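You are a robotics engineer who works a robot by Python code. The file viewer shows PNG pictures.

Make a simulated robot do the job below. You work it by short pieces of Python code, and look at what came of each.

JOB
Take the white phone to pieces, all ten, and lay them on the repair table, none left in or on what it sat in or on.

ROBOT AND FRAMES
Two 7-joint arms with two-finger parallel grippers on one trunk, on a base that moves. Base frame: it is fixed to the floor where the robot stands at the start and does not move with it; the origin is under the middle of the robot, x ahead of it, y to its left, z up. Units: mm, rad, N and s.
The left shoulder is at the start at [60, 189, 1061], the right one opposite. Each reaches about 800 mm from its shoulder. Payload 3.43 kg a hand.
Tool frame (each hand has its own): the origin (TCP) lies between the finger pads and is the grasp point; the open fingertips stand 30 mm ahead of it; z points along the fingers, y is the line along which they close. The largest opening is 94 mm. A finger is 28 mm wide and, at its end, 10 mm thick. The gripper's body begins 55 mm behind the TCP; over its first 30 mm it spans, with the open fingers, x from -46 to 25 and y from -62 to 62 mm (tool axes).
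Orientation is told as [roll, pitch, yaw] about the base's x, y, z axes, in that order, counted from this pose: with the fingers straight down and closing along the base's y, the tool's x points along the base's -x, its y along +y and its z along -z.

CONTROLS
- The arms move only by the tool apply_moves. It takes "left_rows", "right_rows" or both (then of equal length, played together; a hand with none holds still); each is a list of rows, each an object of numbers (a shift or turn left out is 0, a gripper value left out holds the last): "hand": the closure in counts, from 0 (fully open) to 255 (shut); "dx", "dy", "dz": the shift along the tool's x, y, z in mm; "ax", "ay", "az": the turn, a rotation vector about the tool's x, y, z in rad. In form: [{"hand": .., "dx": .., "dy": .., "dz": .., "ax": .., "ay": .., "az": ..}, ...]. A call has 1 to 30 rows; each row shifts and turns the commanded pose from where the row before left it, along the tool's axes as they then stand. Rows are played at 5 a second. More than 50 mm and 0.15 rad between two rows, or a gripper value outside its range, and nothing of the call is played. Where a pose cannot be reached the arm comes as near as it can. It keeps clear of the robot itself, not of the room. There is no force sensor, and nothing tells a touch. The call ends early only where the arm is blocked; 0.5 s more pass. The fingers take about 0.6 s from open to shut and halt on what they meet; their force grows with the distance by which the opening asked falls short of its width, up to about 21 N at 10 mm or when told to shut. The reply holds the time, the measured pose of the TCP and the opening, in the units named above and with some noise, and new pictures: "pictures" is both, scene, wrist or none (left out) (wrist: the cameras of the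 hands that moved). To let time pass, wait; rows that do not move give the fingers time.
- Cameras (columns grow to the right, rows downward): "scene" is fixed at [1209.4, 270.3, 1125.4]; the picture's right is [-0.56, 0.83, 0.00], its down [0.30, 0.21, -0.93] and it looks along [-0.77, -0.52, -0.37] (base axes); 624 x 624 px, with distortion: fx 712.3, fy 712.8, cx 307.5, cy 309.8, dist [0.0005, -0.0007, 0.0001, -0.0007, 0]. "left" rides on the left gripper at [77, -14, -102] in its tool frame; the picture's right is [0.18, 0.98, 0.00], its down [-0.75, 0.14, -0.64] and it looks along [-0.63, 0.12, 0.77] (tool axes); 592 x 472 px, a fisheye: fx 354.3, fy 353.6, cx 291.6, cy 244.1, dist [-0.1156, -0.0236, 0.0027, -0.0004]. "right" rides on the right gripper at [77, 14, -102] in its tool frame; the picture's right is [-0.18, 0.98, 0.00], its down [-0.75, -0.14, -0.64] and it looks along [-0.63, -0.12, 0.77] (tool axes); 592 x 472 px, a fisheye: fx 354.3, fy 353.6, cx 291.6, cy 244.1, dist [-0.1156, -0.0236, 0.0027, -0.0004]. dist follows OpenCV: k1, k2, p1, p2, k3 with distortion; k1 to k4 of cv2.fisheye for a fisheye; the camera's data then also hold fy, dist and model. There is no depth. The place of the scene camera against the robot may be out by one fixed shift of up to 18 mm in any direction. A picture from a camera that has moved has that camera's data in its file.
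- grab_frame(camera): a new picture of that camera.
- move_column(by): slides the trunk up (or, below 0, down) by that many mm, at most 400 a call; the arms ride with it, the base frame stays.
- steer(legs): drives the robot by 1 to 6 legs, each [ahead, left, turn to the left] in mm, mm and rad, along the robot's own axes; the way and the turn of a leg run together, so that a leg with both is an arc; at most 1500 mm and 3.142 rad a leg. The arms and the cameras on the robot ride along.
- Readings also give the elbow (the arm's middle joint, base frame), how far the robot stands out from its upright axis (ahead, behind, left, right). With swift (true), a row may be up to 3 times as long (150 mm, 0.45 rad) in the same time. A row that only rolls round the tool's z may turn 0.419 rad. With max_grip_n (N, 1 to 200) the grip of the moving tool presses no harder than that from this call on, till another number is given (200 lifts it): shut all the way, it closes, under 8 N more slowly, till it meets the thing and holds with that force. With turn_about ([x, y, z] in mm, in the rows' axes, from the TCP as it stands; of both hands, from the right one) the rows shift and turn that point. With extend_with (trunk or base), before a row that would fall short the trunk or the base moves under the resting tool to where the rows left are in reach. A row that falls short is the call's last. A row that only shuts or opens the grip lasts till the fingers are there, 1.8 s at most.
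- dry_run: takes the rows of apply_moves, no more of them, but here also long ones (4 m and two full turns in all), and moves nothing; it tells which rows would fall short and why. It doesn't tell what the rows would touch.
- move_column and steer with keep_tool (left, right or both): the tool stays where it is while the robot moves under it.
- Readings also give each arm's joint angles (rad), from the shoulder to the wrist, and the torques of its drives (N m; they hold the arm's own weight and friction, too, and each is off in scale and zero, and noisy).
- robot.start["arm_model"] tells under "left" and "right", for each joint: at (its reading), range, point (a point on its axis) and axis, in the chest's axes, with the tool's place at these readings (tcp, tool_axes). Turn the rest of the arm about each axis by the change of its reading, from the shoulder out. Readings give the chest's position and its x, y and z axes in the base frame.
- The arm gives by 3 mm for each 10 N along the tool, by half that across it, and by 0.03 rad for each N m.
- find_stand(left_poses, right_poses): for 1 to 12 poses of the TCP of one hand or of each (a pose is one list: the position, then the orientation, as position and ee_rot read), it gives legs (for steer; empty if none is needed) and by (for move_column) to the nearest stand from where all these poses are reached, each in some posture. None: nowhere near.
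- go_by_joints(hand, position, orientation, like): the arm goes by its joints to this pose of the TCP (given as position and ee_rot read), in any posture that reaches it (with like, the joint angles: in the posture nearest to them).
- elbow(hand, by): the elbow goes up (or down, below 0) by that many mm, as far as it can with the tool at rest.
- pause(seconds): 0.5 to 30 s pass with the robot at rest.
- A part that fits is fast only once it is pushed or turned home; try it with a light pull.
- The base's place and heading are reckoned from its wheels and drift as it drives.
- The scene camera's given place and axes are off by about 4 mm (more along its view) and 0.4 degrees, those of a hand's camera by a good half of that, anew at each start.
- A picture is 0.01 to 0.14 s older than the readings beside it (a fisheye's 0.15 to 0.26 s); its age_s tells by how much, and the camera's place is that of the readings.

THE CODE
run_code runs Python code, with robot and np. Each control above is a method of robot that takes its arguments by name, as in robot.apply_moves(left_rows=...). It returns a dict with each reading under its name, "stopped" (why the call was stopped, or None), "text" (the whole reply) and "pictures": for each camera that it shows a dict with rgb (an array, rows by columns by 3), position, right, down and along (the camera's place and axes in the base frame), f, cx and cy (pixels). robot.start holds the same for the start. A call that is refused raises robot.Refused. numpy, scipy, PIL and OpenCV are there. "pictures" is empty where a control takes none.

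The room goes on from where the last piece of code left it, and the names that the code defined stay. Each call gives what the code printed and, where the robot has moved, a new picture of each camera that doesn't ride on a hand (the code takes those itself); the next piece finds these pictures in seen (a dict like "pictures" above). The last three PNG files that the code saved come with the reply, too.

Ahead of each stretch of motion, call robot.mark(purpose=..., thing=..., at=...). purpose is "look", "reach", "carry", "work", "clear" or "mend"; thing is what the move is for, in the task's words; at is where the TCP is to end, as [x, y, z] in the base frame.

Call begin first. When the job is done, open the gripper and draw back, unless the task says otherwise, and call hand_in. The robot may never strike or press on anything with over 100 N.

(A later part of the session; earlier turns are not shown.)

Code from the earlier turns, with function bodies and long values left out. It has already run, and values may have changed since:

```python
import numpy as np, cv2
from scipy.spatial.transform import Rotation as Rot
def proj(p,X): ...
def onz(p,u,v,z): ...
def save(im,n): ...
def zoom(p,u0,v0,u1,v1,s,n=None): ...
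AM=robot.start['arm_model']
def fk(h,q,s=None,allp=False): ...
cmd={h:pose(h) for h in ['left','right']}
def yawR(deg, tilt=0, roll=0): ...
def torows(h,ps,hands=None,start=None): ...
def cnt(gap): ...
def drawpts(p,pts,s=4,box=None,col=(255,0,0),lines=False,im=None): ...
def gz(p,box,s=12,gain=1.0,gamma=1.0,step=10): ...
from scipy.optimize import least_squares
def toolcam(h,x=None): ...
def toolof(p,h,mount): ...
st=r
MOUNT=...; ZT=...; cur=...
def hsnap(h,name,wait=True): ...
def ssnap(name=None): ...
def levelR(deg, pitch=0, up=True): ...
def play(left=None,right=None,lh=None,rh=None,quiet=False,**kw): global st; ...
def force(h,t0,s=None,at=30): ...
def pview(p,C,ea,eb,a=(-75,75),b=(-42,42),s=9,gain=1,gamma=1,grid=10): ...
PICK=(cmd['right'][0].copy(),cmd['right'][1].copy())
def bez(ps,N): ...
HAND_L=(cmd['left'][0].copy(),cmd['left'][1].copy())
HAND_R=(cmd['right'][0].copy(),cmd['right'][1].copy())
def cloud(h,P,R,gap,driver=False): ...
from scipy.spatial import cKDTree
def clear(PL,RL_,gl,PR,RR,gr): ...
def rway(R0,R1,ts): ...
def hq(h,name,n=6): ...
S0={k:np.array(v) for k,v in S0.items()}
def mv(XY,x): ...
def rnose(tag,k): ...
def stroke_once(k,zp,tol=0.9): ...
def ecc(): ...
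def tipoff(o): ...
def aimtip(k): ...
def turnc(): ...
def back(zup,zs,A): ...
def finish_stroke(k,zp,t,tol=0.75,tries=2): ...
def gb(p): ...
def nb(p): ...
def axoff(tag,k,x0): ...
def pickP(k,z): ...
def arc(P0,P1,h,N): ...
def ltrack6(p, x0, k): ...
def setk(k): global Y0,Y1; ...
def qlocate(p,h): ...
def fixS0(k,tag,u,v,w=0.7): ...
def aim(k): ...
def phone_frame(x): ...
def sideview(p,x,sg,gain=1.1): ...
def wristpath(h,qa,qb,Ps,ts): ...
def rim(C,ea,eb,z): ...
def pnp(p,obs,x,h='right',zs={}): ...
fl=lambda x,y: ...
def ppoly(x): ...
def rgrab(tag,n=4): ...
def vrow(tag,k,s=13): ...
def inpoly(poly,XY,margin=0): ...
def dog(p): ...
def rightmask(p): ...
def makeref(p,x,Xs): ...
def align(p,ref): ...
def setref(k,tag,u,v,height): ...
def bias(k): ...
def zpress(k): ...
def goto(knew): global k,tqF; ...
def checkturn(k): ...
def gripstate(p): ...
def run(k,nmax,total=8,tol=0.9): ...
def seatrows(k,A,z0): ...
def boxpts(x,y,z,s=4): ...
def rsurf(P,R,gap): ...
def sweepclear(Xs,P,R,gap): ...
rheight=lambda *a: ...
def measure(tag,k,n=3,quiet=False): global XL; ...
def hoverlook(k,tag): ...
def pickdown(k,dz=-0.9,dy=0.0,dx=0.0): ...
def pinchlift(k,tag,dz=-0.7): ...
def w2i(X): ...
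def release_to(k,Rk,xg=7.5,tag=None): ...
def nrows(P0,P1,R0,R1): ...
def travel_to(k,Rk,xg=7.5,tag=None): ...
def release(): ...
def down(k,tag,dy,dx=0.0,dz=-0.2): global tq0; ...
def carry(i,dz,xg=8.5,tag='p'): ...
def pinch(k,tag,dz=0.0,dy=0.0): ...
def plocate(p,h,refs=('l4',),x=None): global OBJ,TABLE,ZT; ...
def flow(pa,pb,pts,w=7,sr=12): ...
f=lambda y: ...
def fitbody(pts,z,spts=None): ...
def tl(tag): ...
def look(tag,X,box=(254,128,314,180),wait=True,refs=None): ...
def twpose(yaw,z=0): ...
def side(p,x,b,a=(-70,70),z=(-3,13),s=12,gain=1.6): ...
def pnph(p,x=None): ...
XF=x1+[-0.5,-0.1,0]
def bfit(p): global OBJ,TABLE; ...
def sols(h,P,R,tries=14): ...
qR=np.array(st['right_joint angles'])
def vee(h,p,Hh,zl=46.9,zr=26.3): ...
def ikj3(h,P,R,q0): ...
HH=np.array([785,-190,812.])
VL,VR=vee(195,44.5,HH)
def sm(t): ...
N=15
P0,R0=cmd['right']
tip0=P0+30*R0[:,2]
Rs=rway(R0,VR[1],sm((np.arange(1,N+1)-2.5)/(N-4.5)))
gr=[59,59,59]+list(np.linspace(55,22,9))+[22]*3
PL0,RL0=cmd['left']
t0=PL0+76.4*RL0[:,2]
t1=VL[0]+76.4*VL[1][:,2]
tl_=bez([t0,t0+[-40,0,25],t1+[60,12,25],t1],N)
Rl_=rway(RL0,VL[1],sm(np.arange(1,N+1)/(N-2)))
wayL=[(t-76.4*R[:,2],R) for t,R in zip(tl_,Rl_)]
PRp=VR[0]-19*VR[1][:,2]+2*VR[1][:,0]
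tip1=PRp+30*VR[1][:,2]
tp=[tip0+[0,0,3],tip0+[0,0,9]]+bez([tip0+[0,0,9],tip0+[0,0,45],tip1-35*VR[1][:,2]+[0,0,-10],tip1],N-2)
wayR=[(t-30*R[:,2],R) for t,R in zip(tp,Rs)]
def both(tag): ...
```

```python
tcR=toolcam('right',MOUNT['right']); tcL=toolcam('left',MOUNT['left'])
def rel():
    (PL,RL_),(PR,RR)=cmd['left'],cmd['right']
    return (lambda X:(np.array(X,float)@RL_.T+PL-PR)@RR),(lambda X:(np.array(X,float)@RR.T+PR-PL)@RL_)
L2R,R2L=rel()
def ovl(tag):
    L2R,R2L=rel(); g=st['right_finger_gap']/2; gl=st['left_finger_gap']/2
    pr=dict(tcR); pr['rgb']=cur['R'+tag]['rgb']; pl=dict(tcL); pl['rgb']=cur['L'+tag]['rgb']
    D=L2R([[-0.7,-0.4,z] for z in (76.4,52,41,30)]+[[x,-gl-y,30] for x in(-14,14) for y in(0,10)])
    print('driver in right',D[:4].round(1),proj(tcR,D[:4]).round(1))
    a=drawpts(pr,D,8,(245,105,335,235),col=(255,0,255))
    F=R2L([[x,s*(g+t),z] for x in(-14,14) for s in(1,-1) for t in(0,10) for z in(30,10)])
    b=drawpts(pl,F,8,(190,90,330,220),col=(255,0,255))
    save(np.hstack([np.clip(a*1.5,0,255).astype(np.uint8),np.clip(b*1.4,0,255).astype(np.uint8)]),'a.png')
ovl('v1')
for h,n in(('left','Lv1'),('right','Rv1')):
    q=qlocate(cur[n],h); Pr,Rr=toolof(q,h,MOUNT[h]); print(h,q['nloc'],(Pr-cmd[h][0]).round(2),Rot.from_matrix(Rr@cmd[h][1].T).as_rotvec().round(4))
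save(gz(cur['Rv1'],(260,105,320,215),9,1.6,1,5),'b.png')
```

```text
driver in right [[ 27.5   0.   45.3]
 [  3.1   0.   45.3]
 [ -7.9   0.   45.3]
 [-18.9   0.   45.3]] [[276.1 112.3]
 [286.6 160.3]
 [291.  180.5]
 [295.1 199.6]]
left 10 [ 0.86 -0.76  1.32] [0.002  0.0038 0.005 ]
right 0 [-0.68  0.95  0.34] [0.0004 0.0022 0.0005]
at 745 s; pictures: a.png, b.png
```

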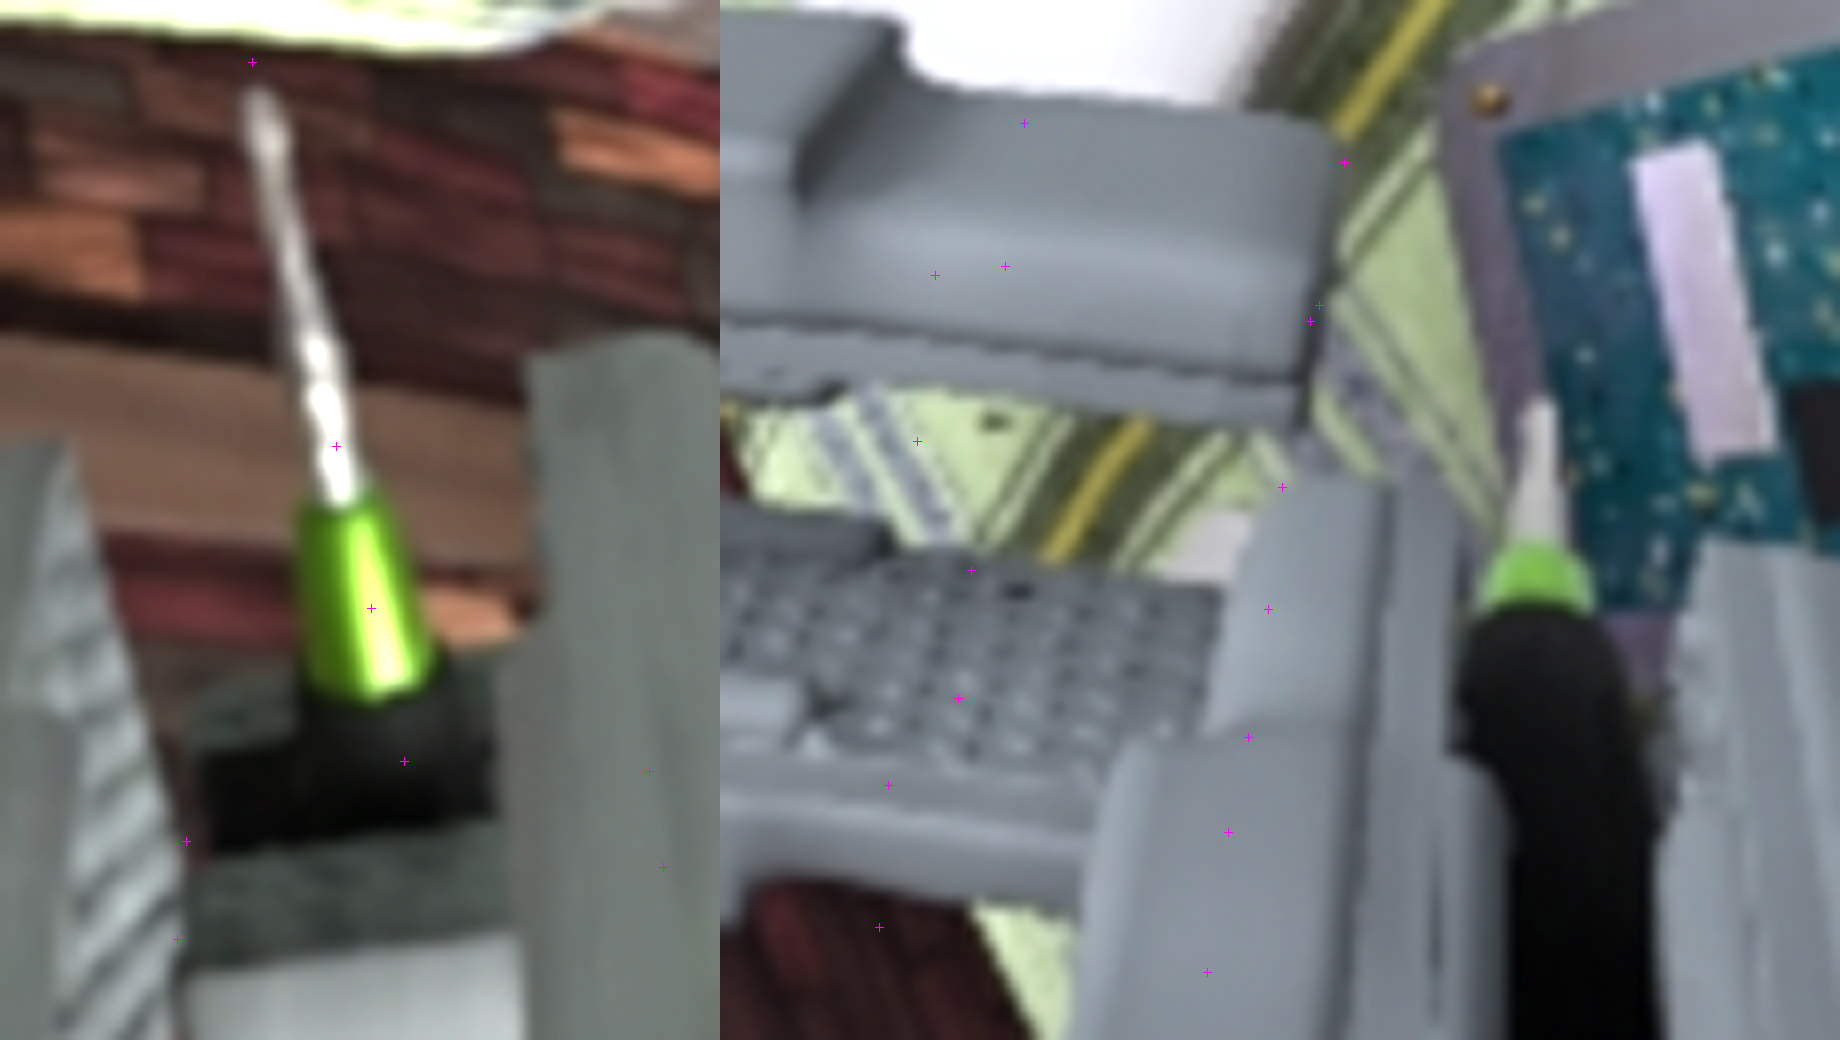

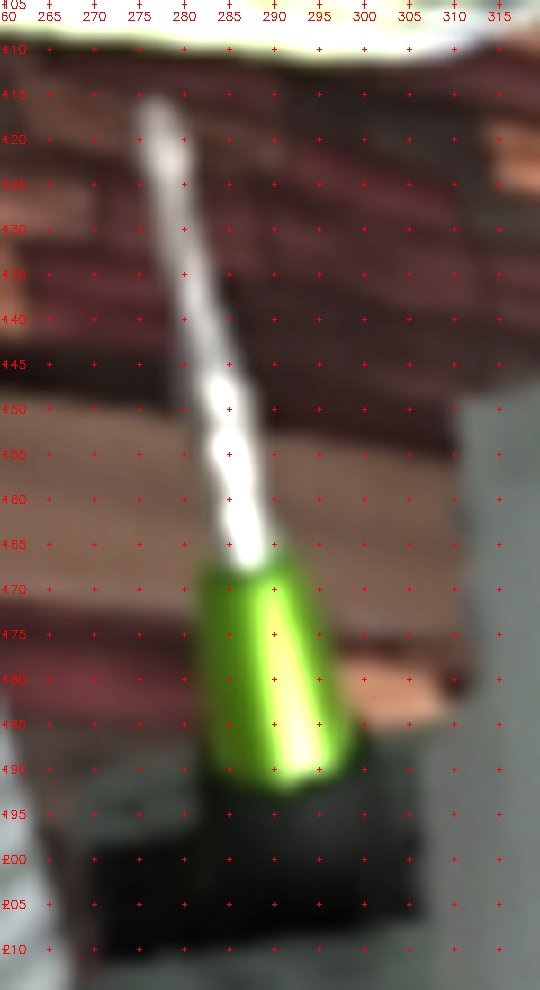

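```python
P0,RR=cmd['right']; P=P0+RR@np.array([-4.5,0.1,19.3])
robot.mark(purpose='reach',thing='screwdriver',at=list(map(float,P)))
tqR=np.array(st['right_joint torques'])
play(right=[(P0+RR@np.array(d),RR) for d in ([-1,0,4],[-2.5,0.1,10],[-3.8,0.1,16],[-4.5,0.1,19.3])],rh=[cnt(18)]*4,quiet=True)
p,q,s=both('v2'); ovl('v2'); print(force('right',tqR),st['right_finger_gap'])
save(np.hstack([gz(cur['Rv2'],(250,105,320,215),8,1.6,1,5),gz(cur['R33'],(250,105,320,215),8,1.6,1,5)]),'b.png')
```

```text
driver in right [[ 32.   -0.1  26. ]
 [  7.6  -0.1  26. ]
 [ -3.4  -0.1  26. ]
 [-14.4  -0.1  26. ]] [[271.3 116.9]
 [283.7 171.5]
 [288.7 194. ]
 [293.4 215. ]]
[ 0.1  0.  -0.1] 18.4
at 747 s; pictures: scene, a.png, b.png
```

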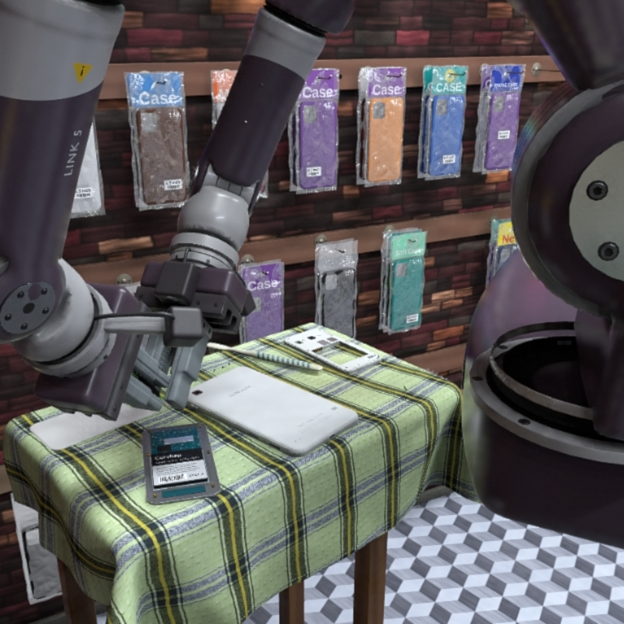

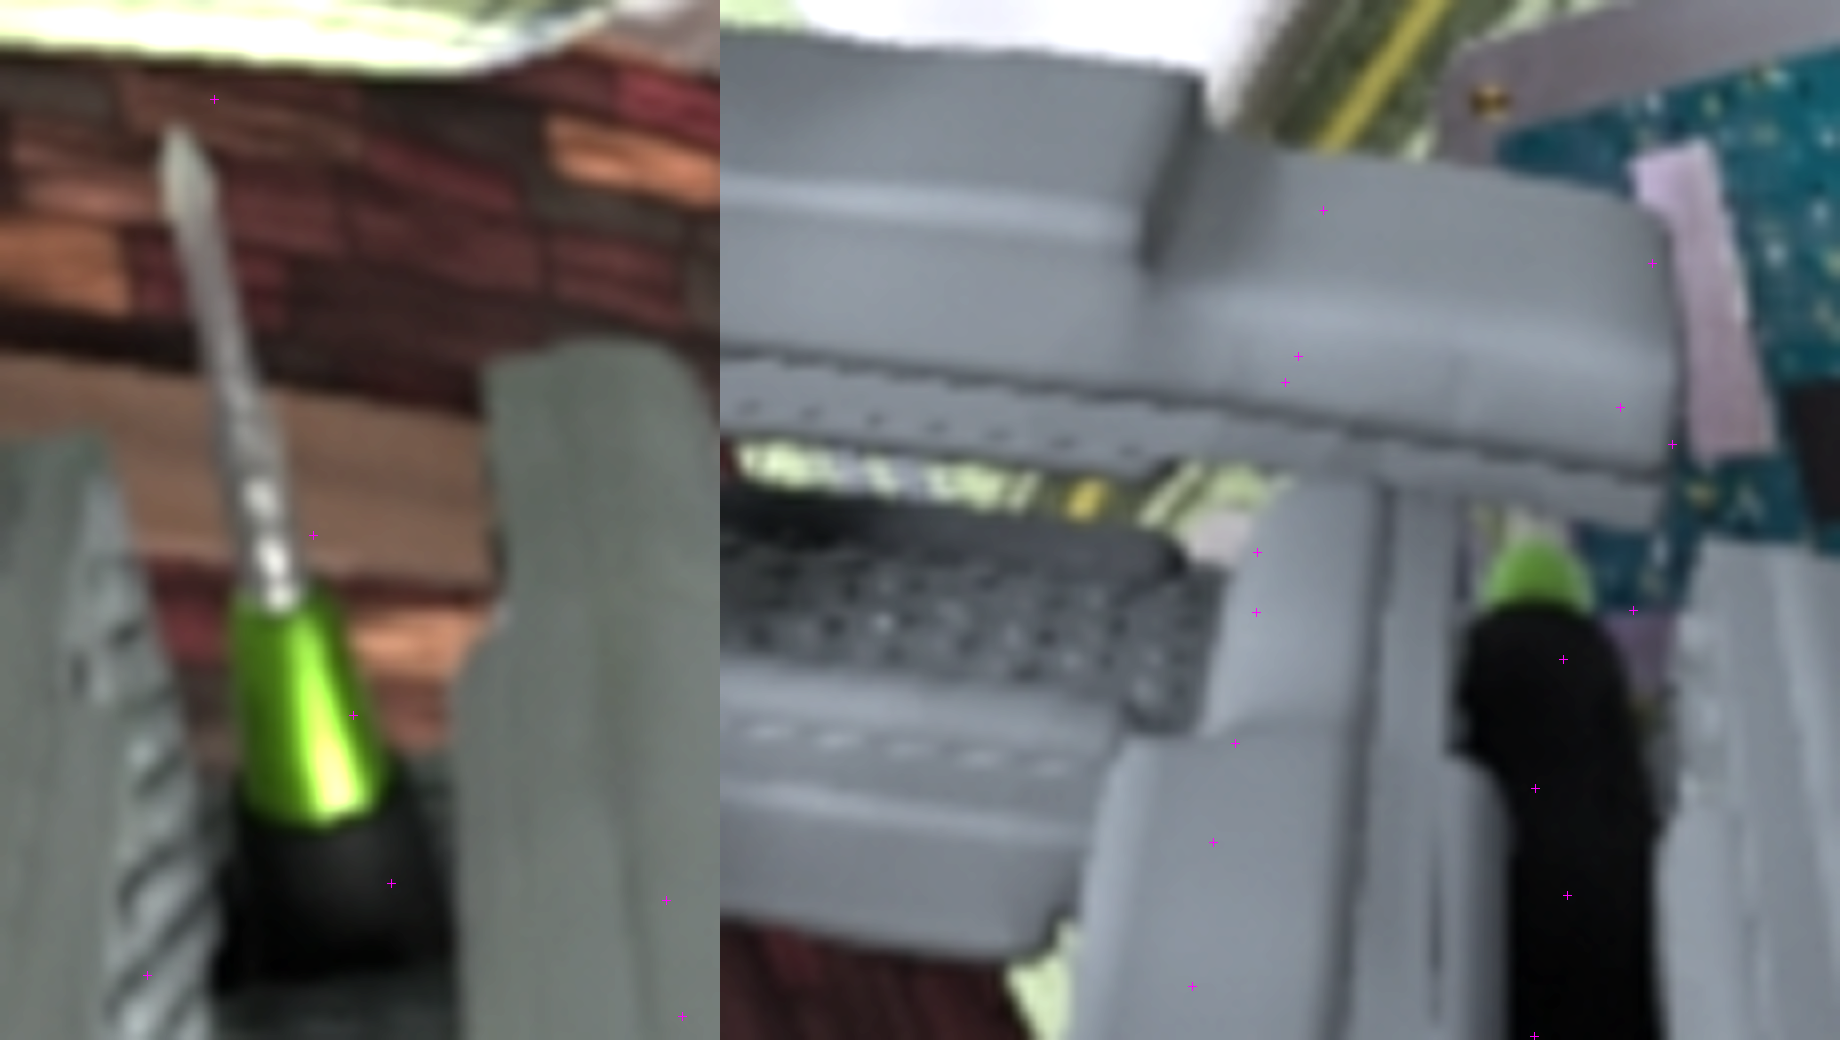

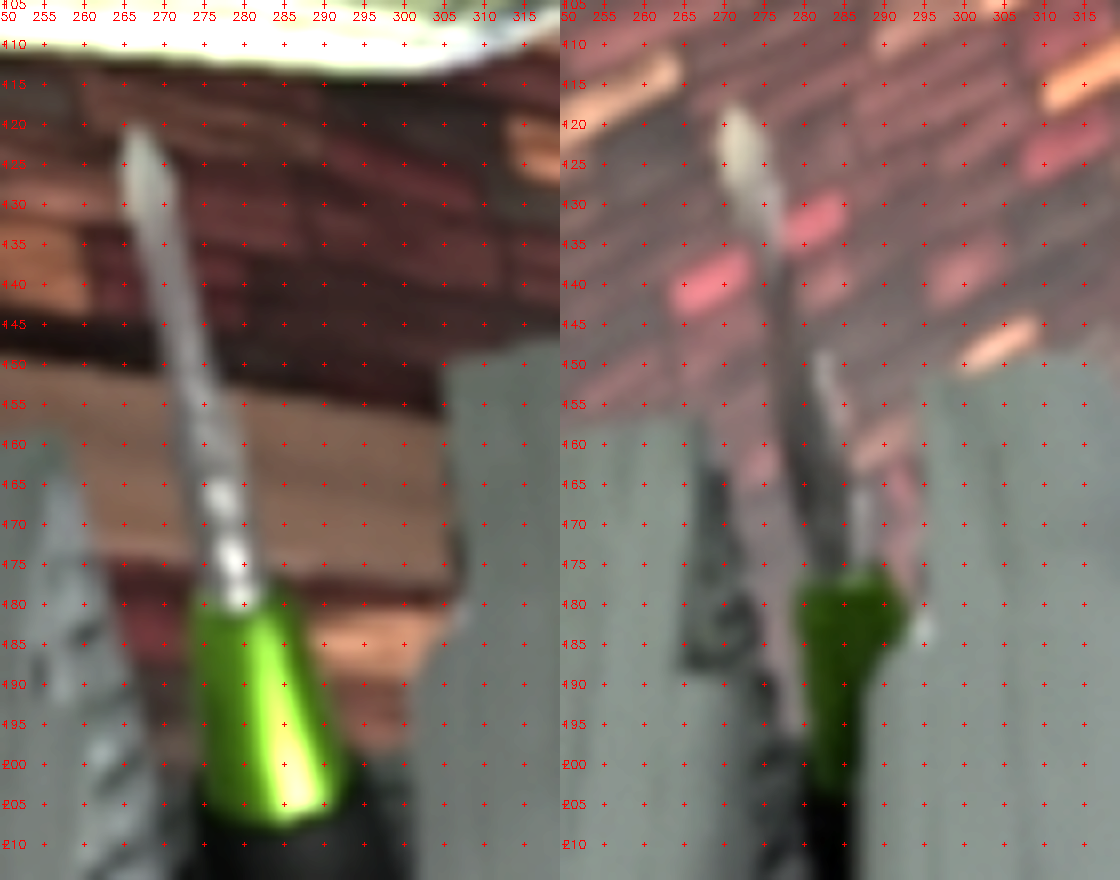

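```python
P0,RR=cmd['right']; P=P0+RR@np.array([-0.7,-1.7,-0.6])
play(right=[(P,RR),(P,RR)],quiet=True)
play(right=[(P,RR)],rh=[255],quiet=True,max_grip_n=21)
p,q,s=both('v3'); print(force('right',tqR),st['right_finger_gap'],st['left_finger_gap'])
save(np.hstack([gz(cur['Rv3'],(250,105,320,215),8,1.6,1,5),gz(cur['R33'],(250,105,320,215),8,1.6,1,5)]),'b.png')
save(np.hstack([gz(cur['Lv3'],(200,100,340,240),6,1.4,1,20),gz(cur['L24'],(200,100,340,240),6,1.4,1,20)]),'a.png')
```

```text
[-0.4  0.9  1. ] 9.6 11.1
at 749 s; pictures: scene, b.png, a.png
```

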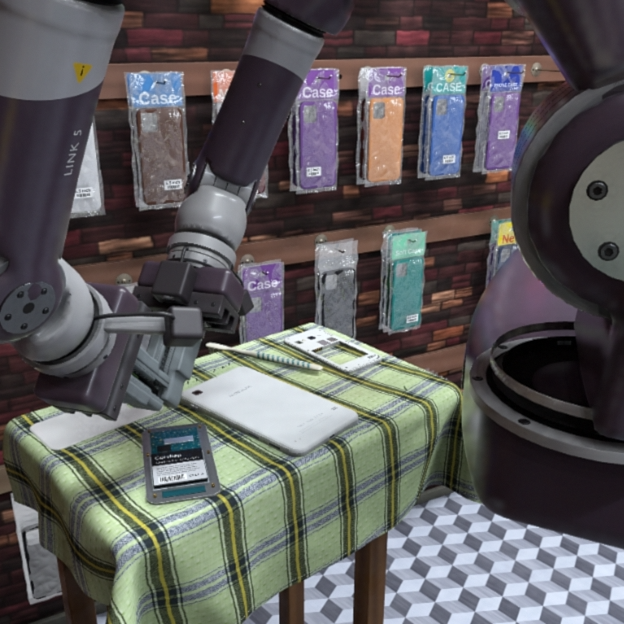

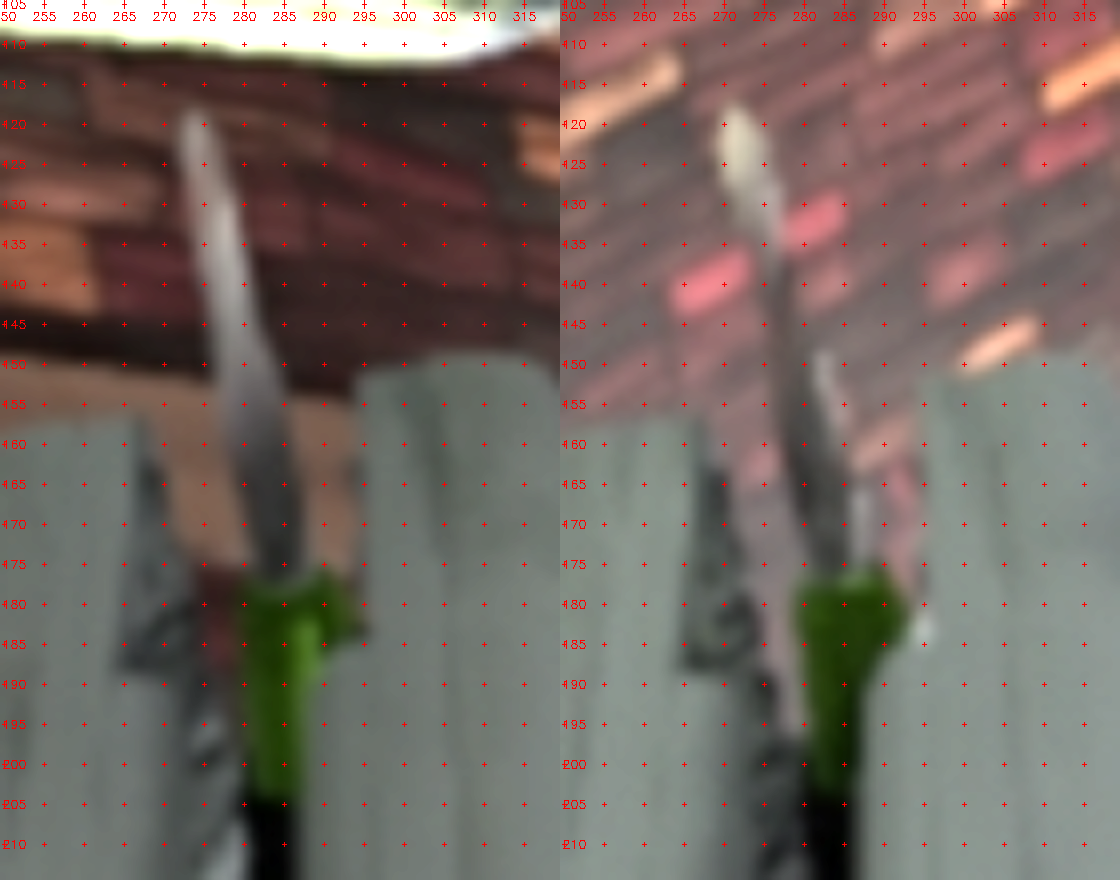

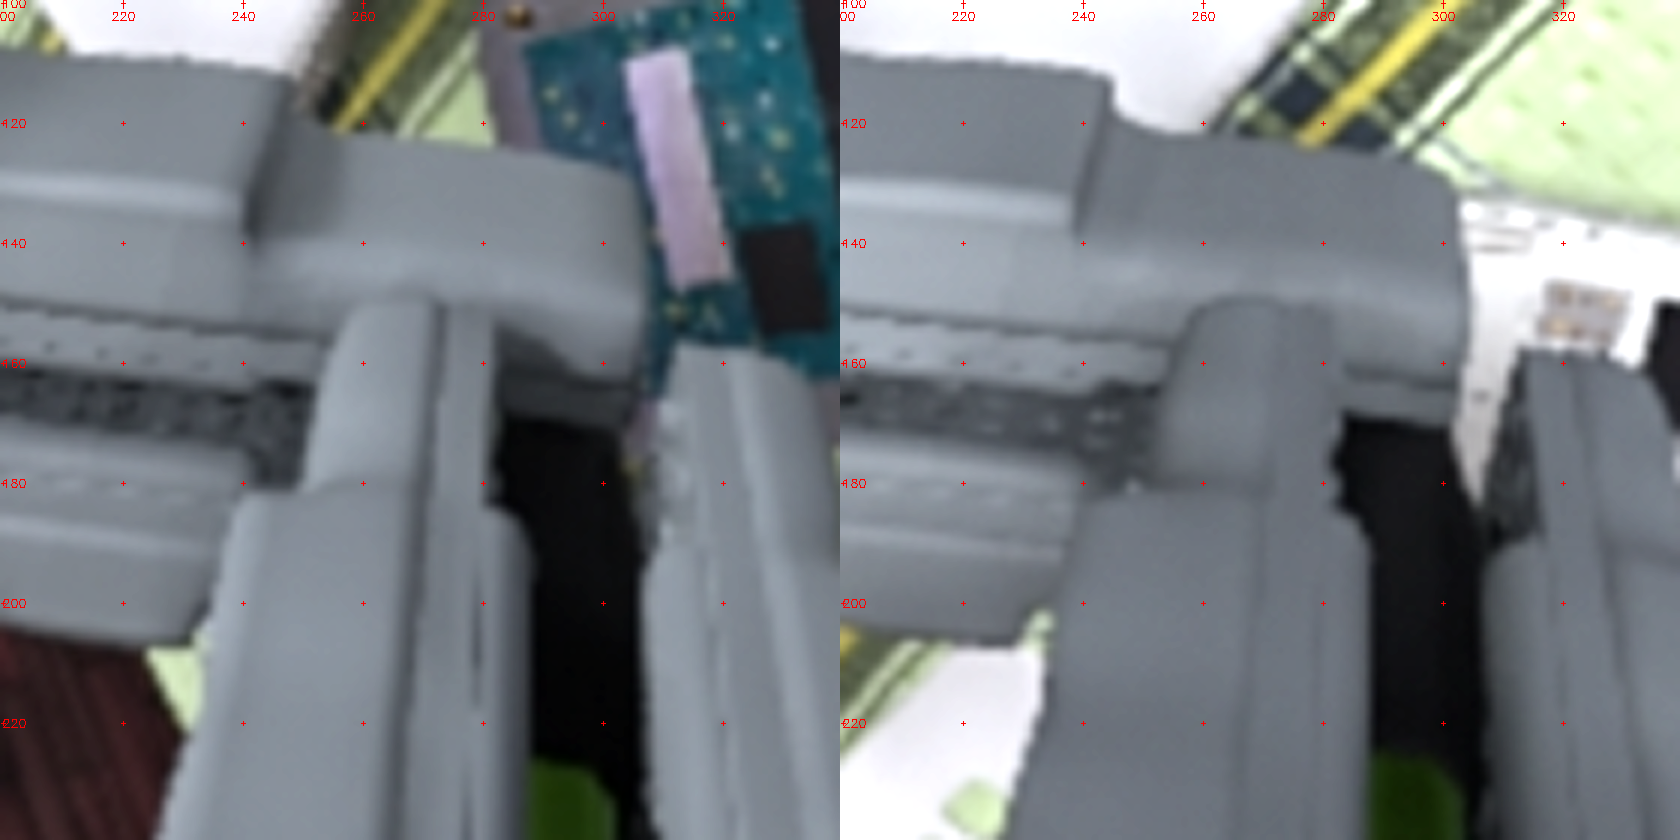

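```python
def drv(P,R): return np.array([[x,y,26+z] for x in np.linspace(-101,31,23) for y,z in((0,0),(6,0),(-6,0),(0,6),(0,-6)) if x<-8 or (y==0 and z==0)])@R.T+P
# front's pose now, from the left camera's picture of its brass posts
q=qlocate(cur['Lv1'],'left'); ZF=ZT+2.8
W={k:onz(q,u/2,v/2,ZF+2.0)[:2] for k,(u,v) in dict(s1=(826,146),s2=(872,317),s3=(675,169),s4=(688,336),s5=(572,204)).items()}
s_=least_squares(lambda x:np.concatenate([mv(S0[k],x)-W[k] for k in W]),XF); print(s_.x,XF,np.round(s_.fun,1))
C,ea,eb,hd=phone_frame(0.5*(s_.x+XF)); print(C,hd)
RH_=levelR(hd+180,40,True); AH=49.
def holdP(z,a=AH,b=-1.0): return np.r_[(C+a*ea+b*eb)[:2],ZF+z]-RH_@np.array([-14,0,30])
N=20; PL0,RL0=cmd['left']; xl,zl=RL0[:,0],RL0[:,2]
ex=[PL0-3*zl+1*xl,PL0-7*zl+9*xl,PL0-10*zl+24*xl,PL0-13*zl+42*xl]
PLh=holdP(12,AH+3)
lp=ex+bez([ex[-1],ex[-1]+25*xl-10*zl,PLh+[18,18,25],PLh],N-4); Rl_=rway(RL0,RH_,sm((np.arange(1,N+1)-6.5)/(N-7.5))); wayL=list(zip(lp,Rl_)); gl=[30]*7+list(np.linspace(33,57,8))+[57]*5
PR0,RR0=cmd['right']; PRh=PICK[0]+[0.3,0.5,14]; g0=PR0+26*RR0[:,2]; g1=PRh+26*PICK[1][:,2]
gp=[g0]*2+bez([g0,g0+25*RR0[:,0]*[1,1,0]-15*xl,g1+[60,-5,55],g1+[0,0,40],g1],N-2)
ts=sm((np.arange(1,N+1)-3)/(N-5)); pit=45.5+44.5*sm((np.arange(1,N+1)-3)/(N-8)); Rs=[levelR(15-115.4*t,p_,False) for t,p_ in zip(ts,pit)]; print(np.abs(Rs[-1]-PICK[1]).max(),np.abs(Rs[0]-RR0).max()); Rs[-1]=PICK[1]
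wayR=[(g-26*R[:,2],R) for g,R in zip(gp,Rs)]
for (a,b),(c,d),g in zip(wayL,wayR,gl):
    T=cKDTree(cloud('left',a,b,g)); D=drv(c,d)
    print(a.round(),c.round(),'clear',T.query(cloud('right',c,d,9.6))[0].min().round(1),'drv',T.query(D)[0].min().round(1),'minz',cloud('left',a,b,g)[:,2].min().round(),D[:,2].min().round())
print(robot.dry_run(left_rows=torows('left',wayL+[(holdP(-6),RH_)]),right_rows=torows('right',wayR+[PICK]))['text'])
print([round(float(np.linalg.norm([r['ax'],r['ay'],r['az']])),2) for r in torows('right',wayR)],[round(float(np.linalg.norm([r['ax'],r['ay'],r['az']])),2) for r in torows('left',wayL)])
print([round(clear(holdP(0),RH_,57,np.r_[(C+13*ea-1.6*eb)[:2],ZT+35.3+z],yawR(hd),59),1) for z in(0,10,25,45)])
```

```text
[-7.18593259  3.11088612  0.50076129] [-6.76109355  2.0777452   0.50776227] [ 0.1 -0.2 -0.4 -0.   0.1  0.2 -0.2  0.1  0.4 -0.1]
[ 763.24990933 -193.59660523  738.54293718] 46.99207175616605
1.1102230246251565e-16 2.220446049250313e-16
[ 819. -179.  847.] [ 770. -196.  833.] clear 4.0 drv 1.2 minz 808.0 793.0
[ 820. -171.  849.] [ 770. -196.  833.] clear 7.5 drv 4.8 minz 811.0 793.0
[ 818. -156.  852.] [ 768. -198.  833.] clear 11.6 drv 10.0 minz 813.0 793.0
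[ 815. -138.  854.] [ 763. -198.  834.] clear 19.2 drv 16.3 minz 815.0 793.0
[ 816. -135.  854.] [ 756. -197.  834.] clear 23.8 drv 24.7 minz 815.0 794.0
[ 816. -132.  854.] [ 744. -194.  834.] clear 31.0 drv 35.3 minz 815.0 795.0
[ 816. -130.  853.] [ 729. -190.  834.] clear 41.7 drv 40.4 minz 814.0 795.0
[ 817. -127.  851.] [ 711. -184.  833.] clear 52.6 drv 46.9 minz 810.0 796.0
[ 817. -125.  847.] [ 690. -179.  832.] clear 58.3 drv 59.6 minz 804.0 796.0
[ 818. -124.  841.] [ 668. -173.  829.] clear 68.6 drv 80.3 minz 797.0 795.0
[ 819. -124.  834.] [ 646. -168.  826.] clear 80.9 drv 108.7 minz 789.0 794.0
[ 819. -125.  826.] [ 625. -164.  822.] clear 99.0 drv 136.3 minz 780.0 792.0
[ 819. -127.  817.] [ 606. -161.  817.] clear 121.5 drv 165.0 minz 772.0 786.0
[ 819. -130.  808.] [ 590. -158.  811.] clear 145.9 drv 191.4 minz 765.0 780.0
[ 818. -133.  800.] [ 578. -157.  805.] clear 160.1 drv 197.5 minz 759.0 773.0
[ 816. -136.  792.] [ 569. -155.  798.] clear 159.0 drv 200.6 minz 755.0 766.0
[ 815. -139.  786.] [ 563. -154.  792.] clear 156.8 drv 199.5 minz 752.0 760.0
[ 813. -142.  781.] [ 560. -154.  785.] clear 154.0 drv 197.8 minz 749.0 753.0
[ 811. -144.  777.] [ 559. -154.  780.] clear 151.4 drv 197.2 minz 747.0 748.0
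[ 809. -146.  775.] [ 559. -154.  776.] clear 149.4 drv 196.2 minz 745.0 744.0
every row is in reach
[0.0, 0.0, 0.0, 0.07, 0.11, 0.14, 0.16, 0.18, 0.19, 0.19, 0.2, 0.19, 0.18, 0.16, 0.14, 0.12, 0.09, 0.06, 0.0, 0.0] [0.0, 0.0, 0.0, 0.0, 0.0, 0.0, 0.03, 0.1, 0.14, 0.17, 0.19, 0.2, 0.21, 0.21, 0.2, 0.18, 0.15, 0.12, 0.08, 0.0]
[np.float64(5.3), np.float64(4.2), np.float64(7.3), np.float64(19.3)]
at 749 s; pictures: scene
```

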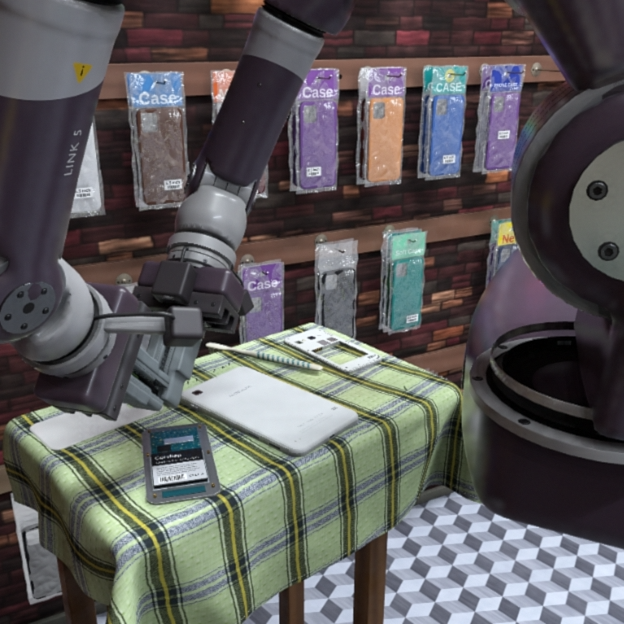

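```python
N=27
lp=ex+bez([ex[-1],ex[-1]+25*xl-10*zl,PLh+[18,18,25],PLh],N-4); Rl_=rway(RL0,RH_,sm((np.arange(1,N+1)-6.5)/(N-7.5))); wayL=list(zip(lp,Rl_)); gl=[30]*9+list(np.linspace(34,57,7))+[57]*11
gp=[g0]*2+bez([g0,g0+25*RR0[:,0]*[1,1,0]-15*xl,g1+[60,-5,55],g1+[0,0,40],g1],N-2)
ts=sm((np.arange(1,N+1)-3)/(N-5)); pit=45.5+44.5*sm((np.arange(1,N+1)-3)/(N-9)); Rs=[levelR(15-115.4*t,p_,False) for t,p_ in zip(ts,pit)]; Rs[-1]=PICK[1]
wayR=[(g-26*R[:,2],R) for g,R in zip(gp,Rs)]
cl=[];
for (a,b),(c,d),g in zip(wayL,wayR,gl):
    T=cKDTree(cloud('left',a,b,g)); cl.append((round(T.query(cloud('right',c,d,9.6))[0].min()),round(T.query(drv(c,d))[0].min())))
print(cl); mx=max(np.linalg.norm([r['ax'],r['ay'],r['az']]) for r in torows('right',wayR)+torows('left',wayL)); print(mx)
d=robot.dry_run(left_rows=torows('left',wayL),right_rows=torows('right',wayR))['text']; print(d)
assert mx<0.15 and d.startswith('every') and min(min(c) for c in cl[2:])>=8
robot.mark(purpose='clear',thing='screwdriver',at=list(map(float,ex[-1])))
play(left=[cmd['left']],lh=[cnt(30)],quiet=True)
robot.mark(purpose='carry',thing='screwdriver to its place',at=list(map(float,PICK[0])))
play(left=wayL,right=wayR,lh=[cnt(g) for g in gl])
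p,q,s=both('v4')
for h,n in(('left','Lv4'),('right','Rv4')):
    cur[n]=q=qlocate(cur[n],h); Pr,Rr=toolof(q,h,MOUNT[h]); print(h,q['nloc'],(Pr-cmd[h][0]).round(2),Rot.from_matrix(Rr@cmd[h][1].T).as_rotvec().round(4))
save(gz(s,(230,310,380,420),7,1,1,10),'c.png')
```

```text
[(4, 1), (7, 5), (11, 9), (18, 14), (20, 18), (24, 25), (28, 34), (34, 38), (43, 39), (52, 43), (56, 49), (63, 60), (70, 75), (79, 94), (91, 113), (105, 133), (121, 155), (137, 177), (153, 191), (160, 195), (160, 198), (159, 200), (157, 200), (155, 199), (153, 198), (151, 197), (149, 196)]
0.1344680515393747
every row is in reach
t 756.7 stopped None {"left joints allow a turn about the tool's z of": [3.142, -3.142], "right joints allow a turn about the tool's z of": [2.443, -3.491]}
left [ 809.2 -146.5  774.5] [0.004, 0.872, 0.82] gap 57.2 err [ 0.2 -0.5 -0.1] [-0.004 -0.001  0.   ] q [0.134, 0.468, 0.883, 1.909, 2.199, 0.939, -0.126] tq [0.37, -10.09, -6.6, -0.2, -0.1, 0.91, 0.07]
right [ 559.7 -151.9  775.9] [0.0, 0.005, -1.75] gap 9.6 err [0.8 1.9 0.2] [ 0.     0.005 -0.002] q [-0.129, 0.663, 0.168, 2.173, 0.009, 0.138, 0.433] tq [-0.01, -7.68, -5.73, -1.76, 0.06, -0.06, 0.02]
left 147 [-0.56  0.68  0.44] [ 0.0011  0.0002 -0.0045]
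right 289 [0.34 1.54 0.08] [-0.     -0.002   0.0044]
at 757 s; pictures: scene, a.png, b.png, c.png
```

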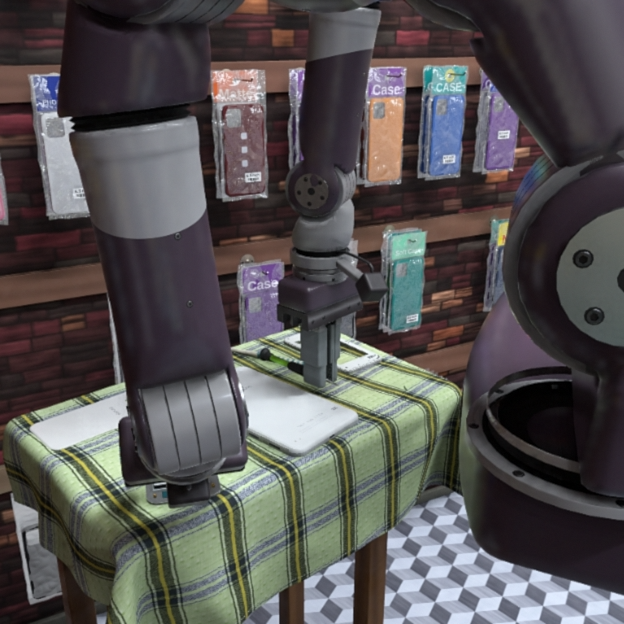

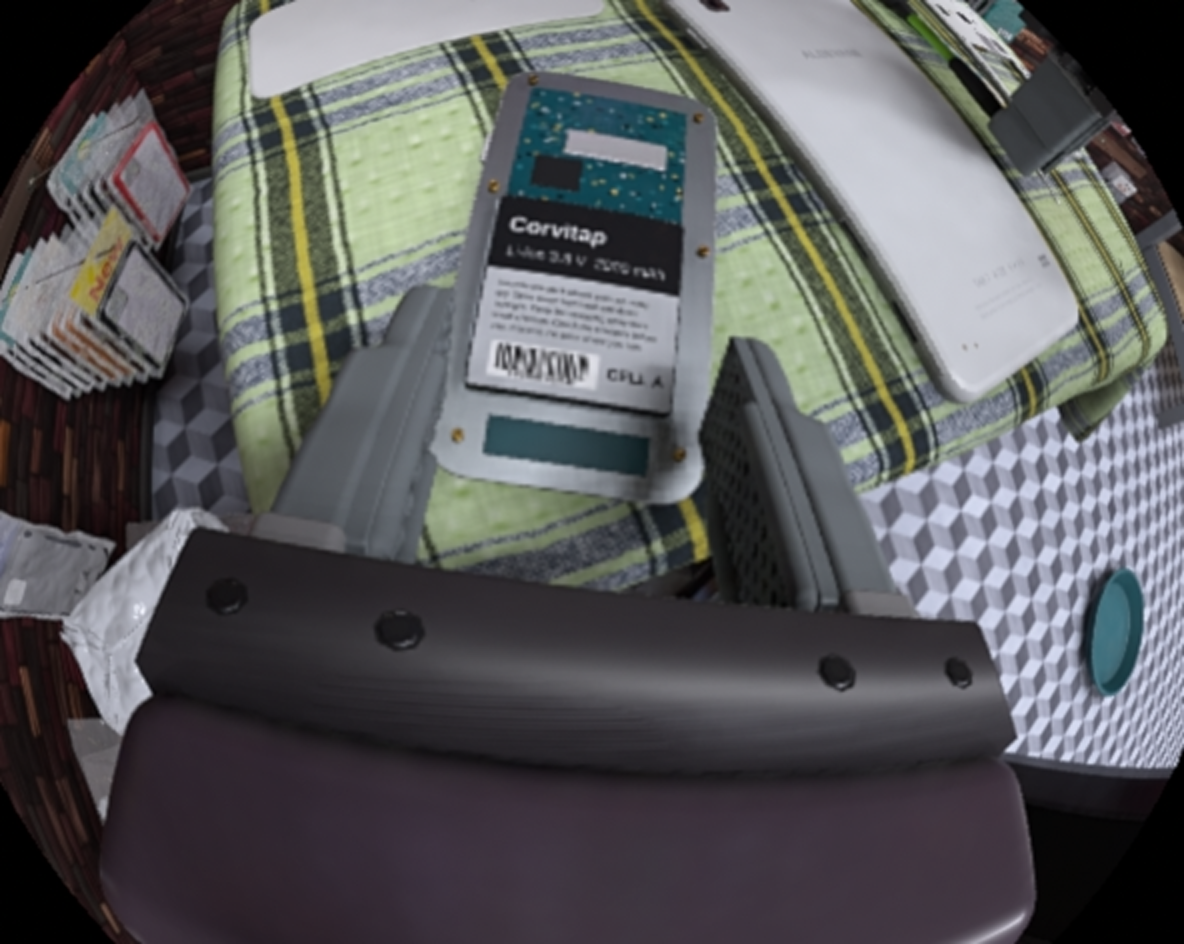

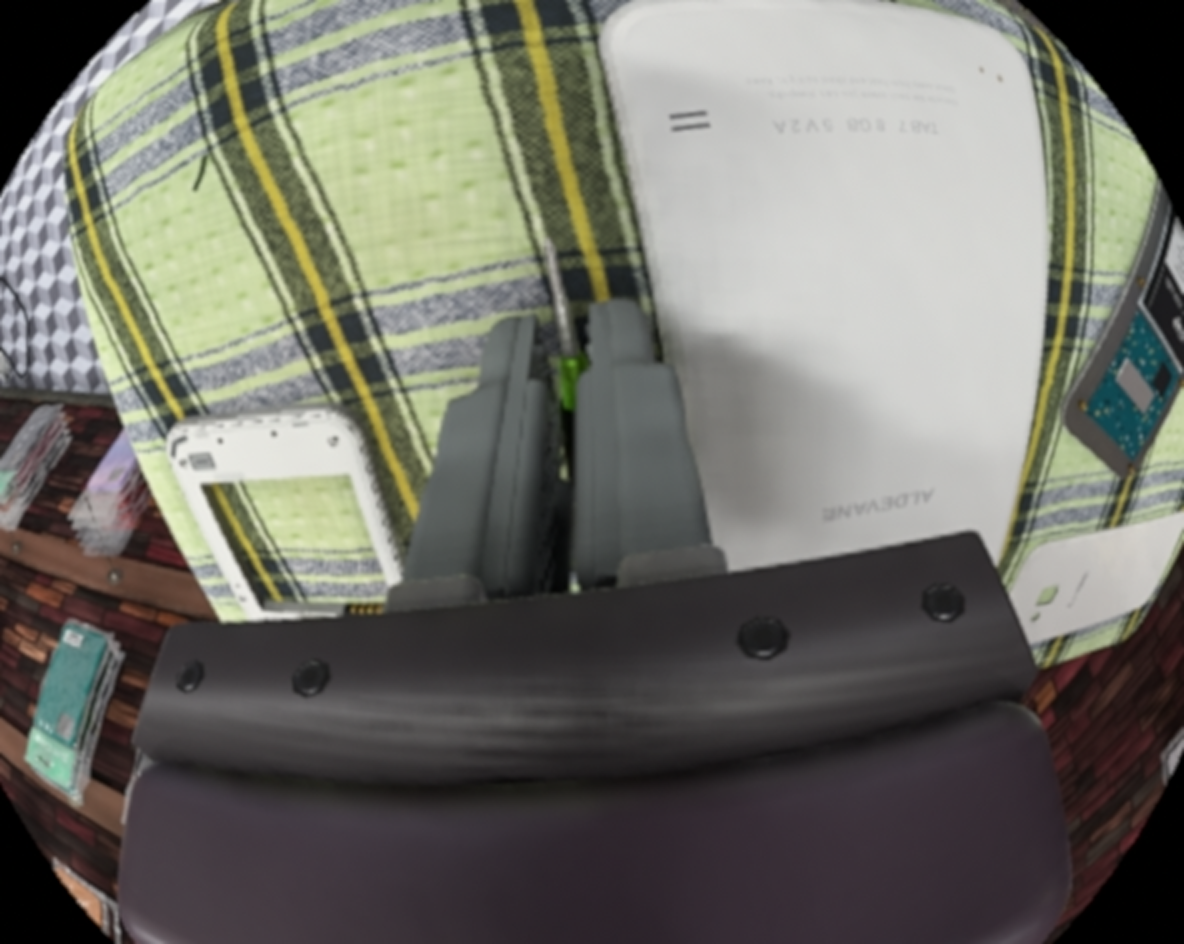

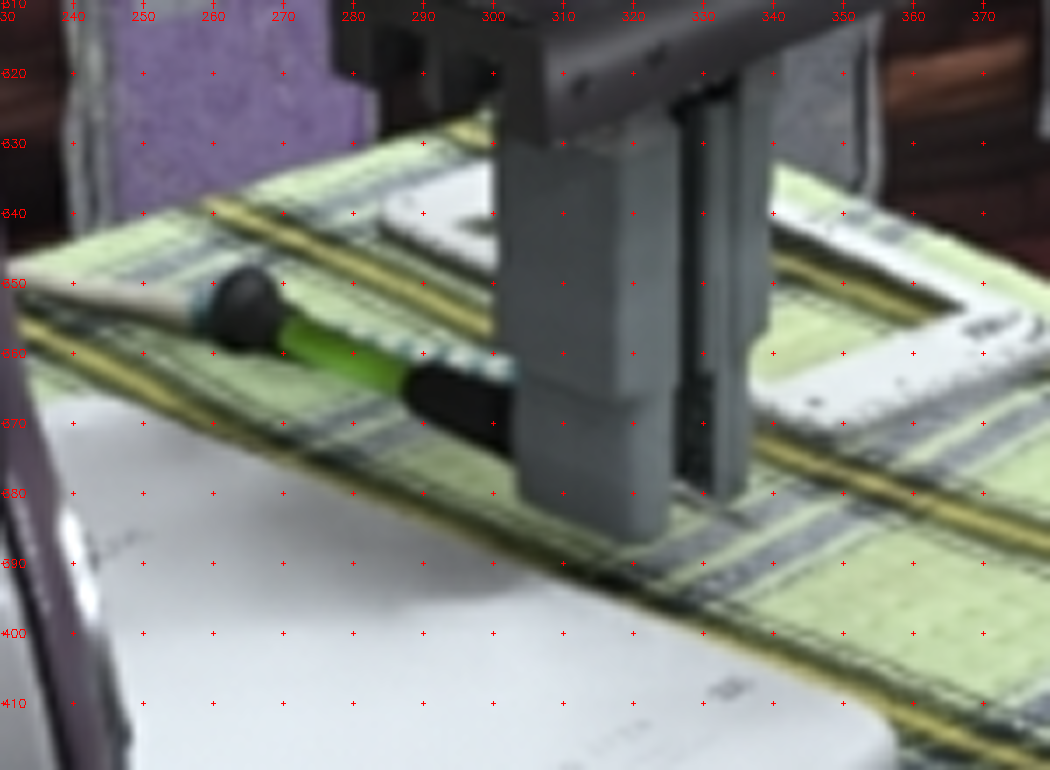

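```python
q=cur['Lv4']
W={k:onz(q,u/2-.25,v/2-.25,ZF+2.0)[:2] for k,(u,v) in dict(s1=(679,454),s2=(458,435),s3=(702,251),s4=(494,186),s5=(698,118),s6=(533,80)).items()}
s_=least_squares(lambda x:np.concatenate([mv(S0[k],x)-W[k] for k in W]),XF); print(s_.x,XF,np.round(s_.fun,1)); XF=s_.x
C,ea,eb,hd=phone_frame(XF); print(C,hd)
Pl,Rl=toolof(q,'left',MOUNT['left']); T=Pl+Rl@[-14,0,30]; print('corner a,b,z',((T-C)@ea).round(1),((T-C)@eb).round(1),(T[2]-ZF).round(1))
save(pview(q,np.r_[C[:2],ZF],ea,eb,s=8),'a.png')
errL=Pl-cmd['left'][0]; PH0=holdP(0.0)-0.6*errL*[1,1,0]
PD=np.array([557.4,-155.2,762.2]); tqR=np.array(st['right_joint torques']); tqL=np.array(st['left_joint torques'])
robot.mark(purpose='carry',thing='screwdriver to its place',at=list(map(float,PD)))
PLc=cmd['left'][0]
play(right=[(PD+[0.5,0.5,9],PICK[1]),(PD+[0,0,4.5],PICK[1]),(PD+[0,0,1.3],PICK[1]),(PD,PICK[1])],left=[(PH0+[0,0,z]+s*ea,RH_) for z,s in((9,1.5),(5,0.3),(2.5,0),(1.2,0))],quiet=True)
p=hsnap('right','Rv5'); p=hq('right','Rv5',4); p=qlocate(p,'right'); Pr,Rr=toolof(p,'right',MOUNT['right']); print(Pr.round(2),force('right',tqR),force('left',tqL))
q=hsnap('left','Lv5',False); q=hq('left','Lv5',6); cur['Lv5']=q=qlocate(q,'left'); Pl,Rl=toolof(q,'left',MOUNT['left']); T=Pl+Rl@[-14,0,30]; print('corner a,b,z',((T-C)@ea).round(1),((T-C)@eb).round(1),(T[2]-ZF).round(1))
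save(zoom(q,150,20,450,300,4),'b.png'); save(gz(ssnap('Sv5'),(230,310,380,420),7,1,1,10),'c.png')
```

```text
[-7.88474105  2.82866652  0.50015131] [-6.76109355  2.0777452   0.50776227] [-0.2 -0.4 -0.4 -0.3 -0.   0.1  0.   0.1  0.4  0.2  0.2  0.3]
[ 762.33871679 -193.36317282  738.54293718] 46.75655928812115
corner a,b,z 52.6 -0.6 12.4
[ 557.74 -153.91  762.91] [-0.1  0.4  0.7] [-0.2 -0.3 -0.3]
corner a,b,z 48.9 -1.0 1.8
at 759 s; pictures: scene, a.png, b.png, c.png
```

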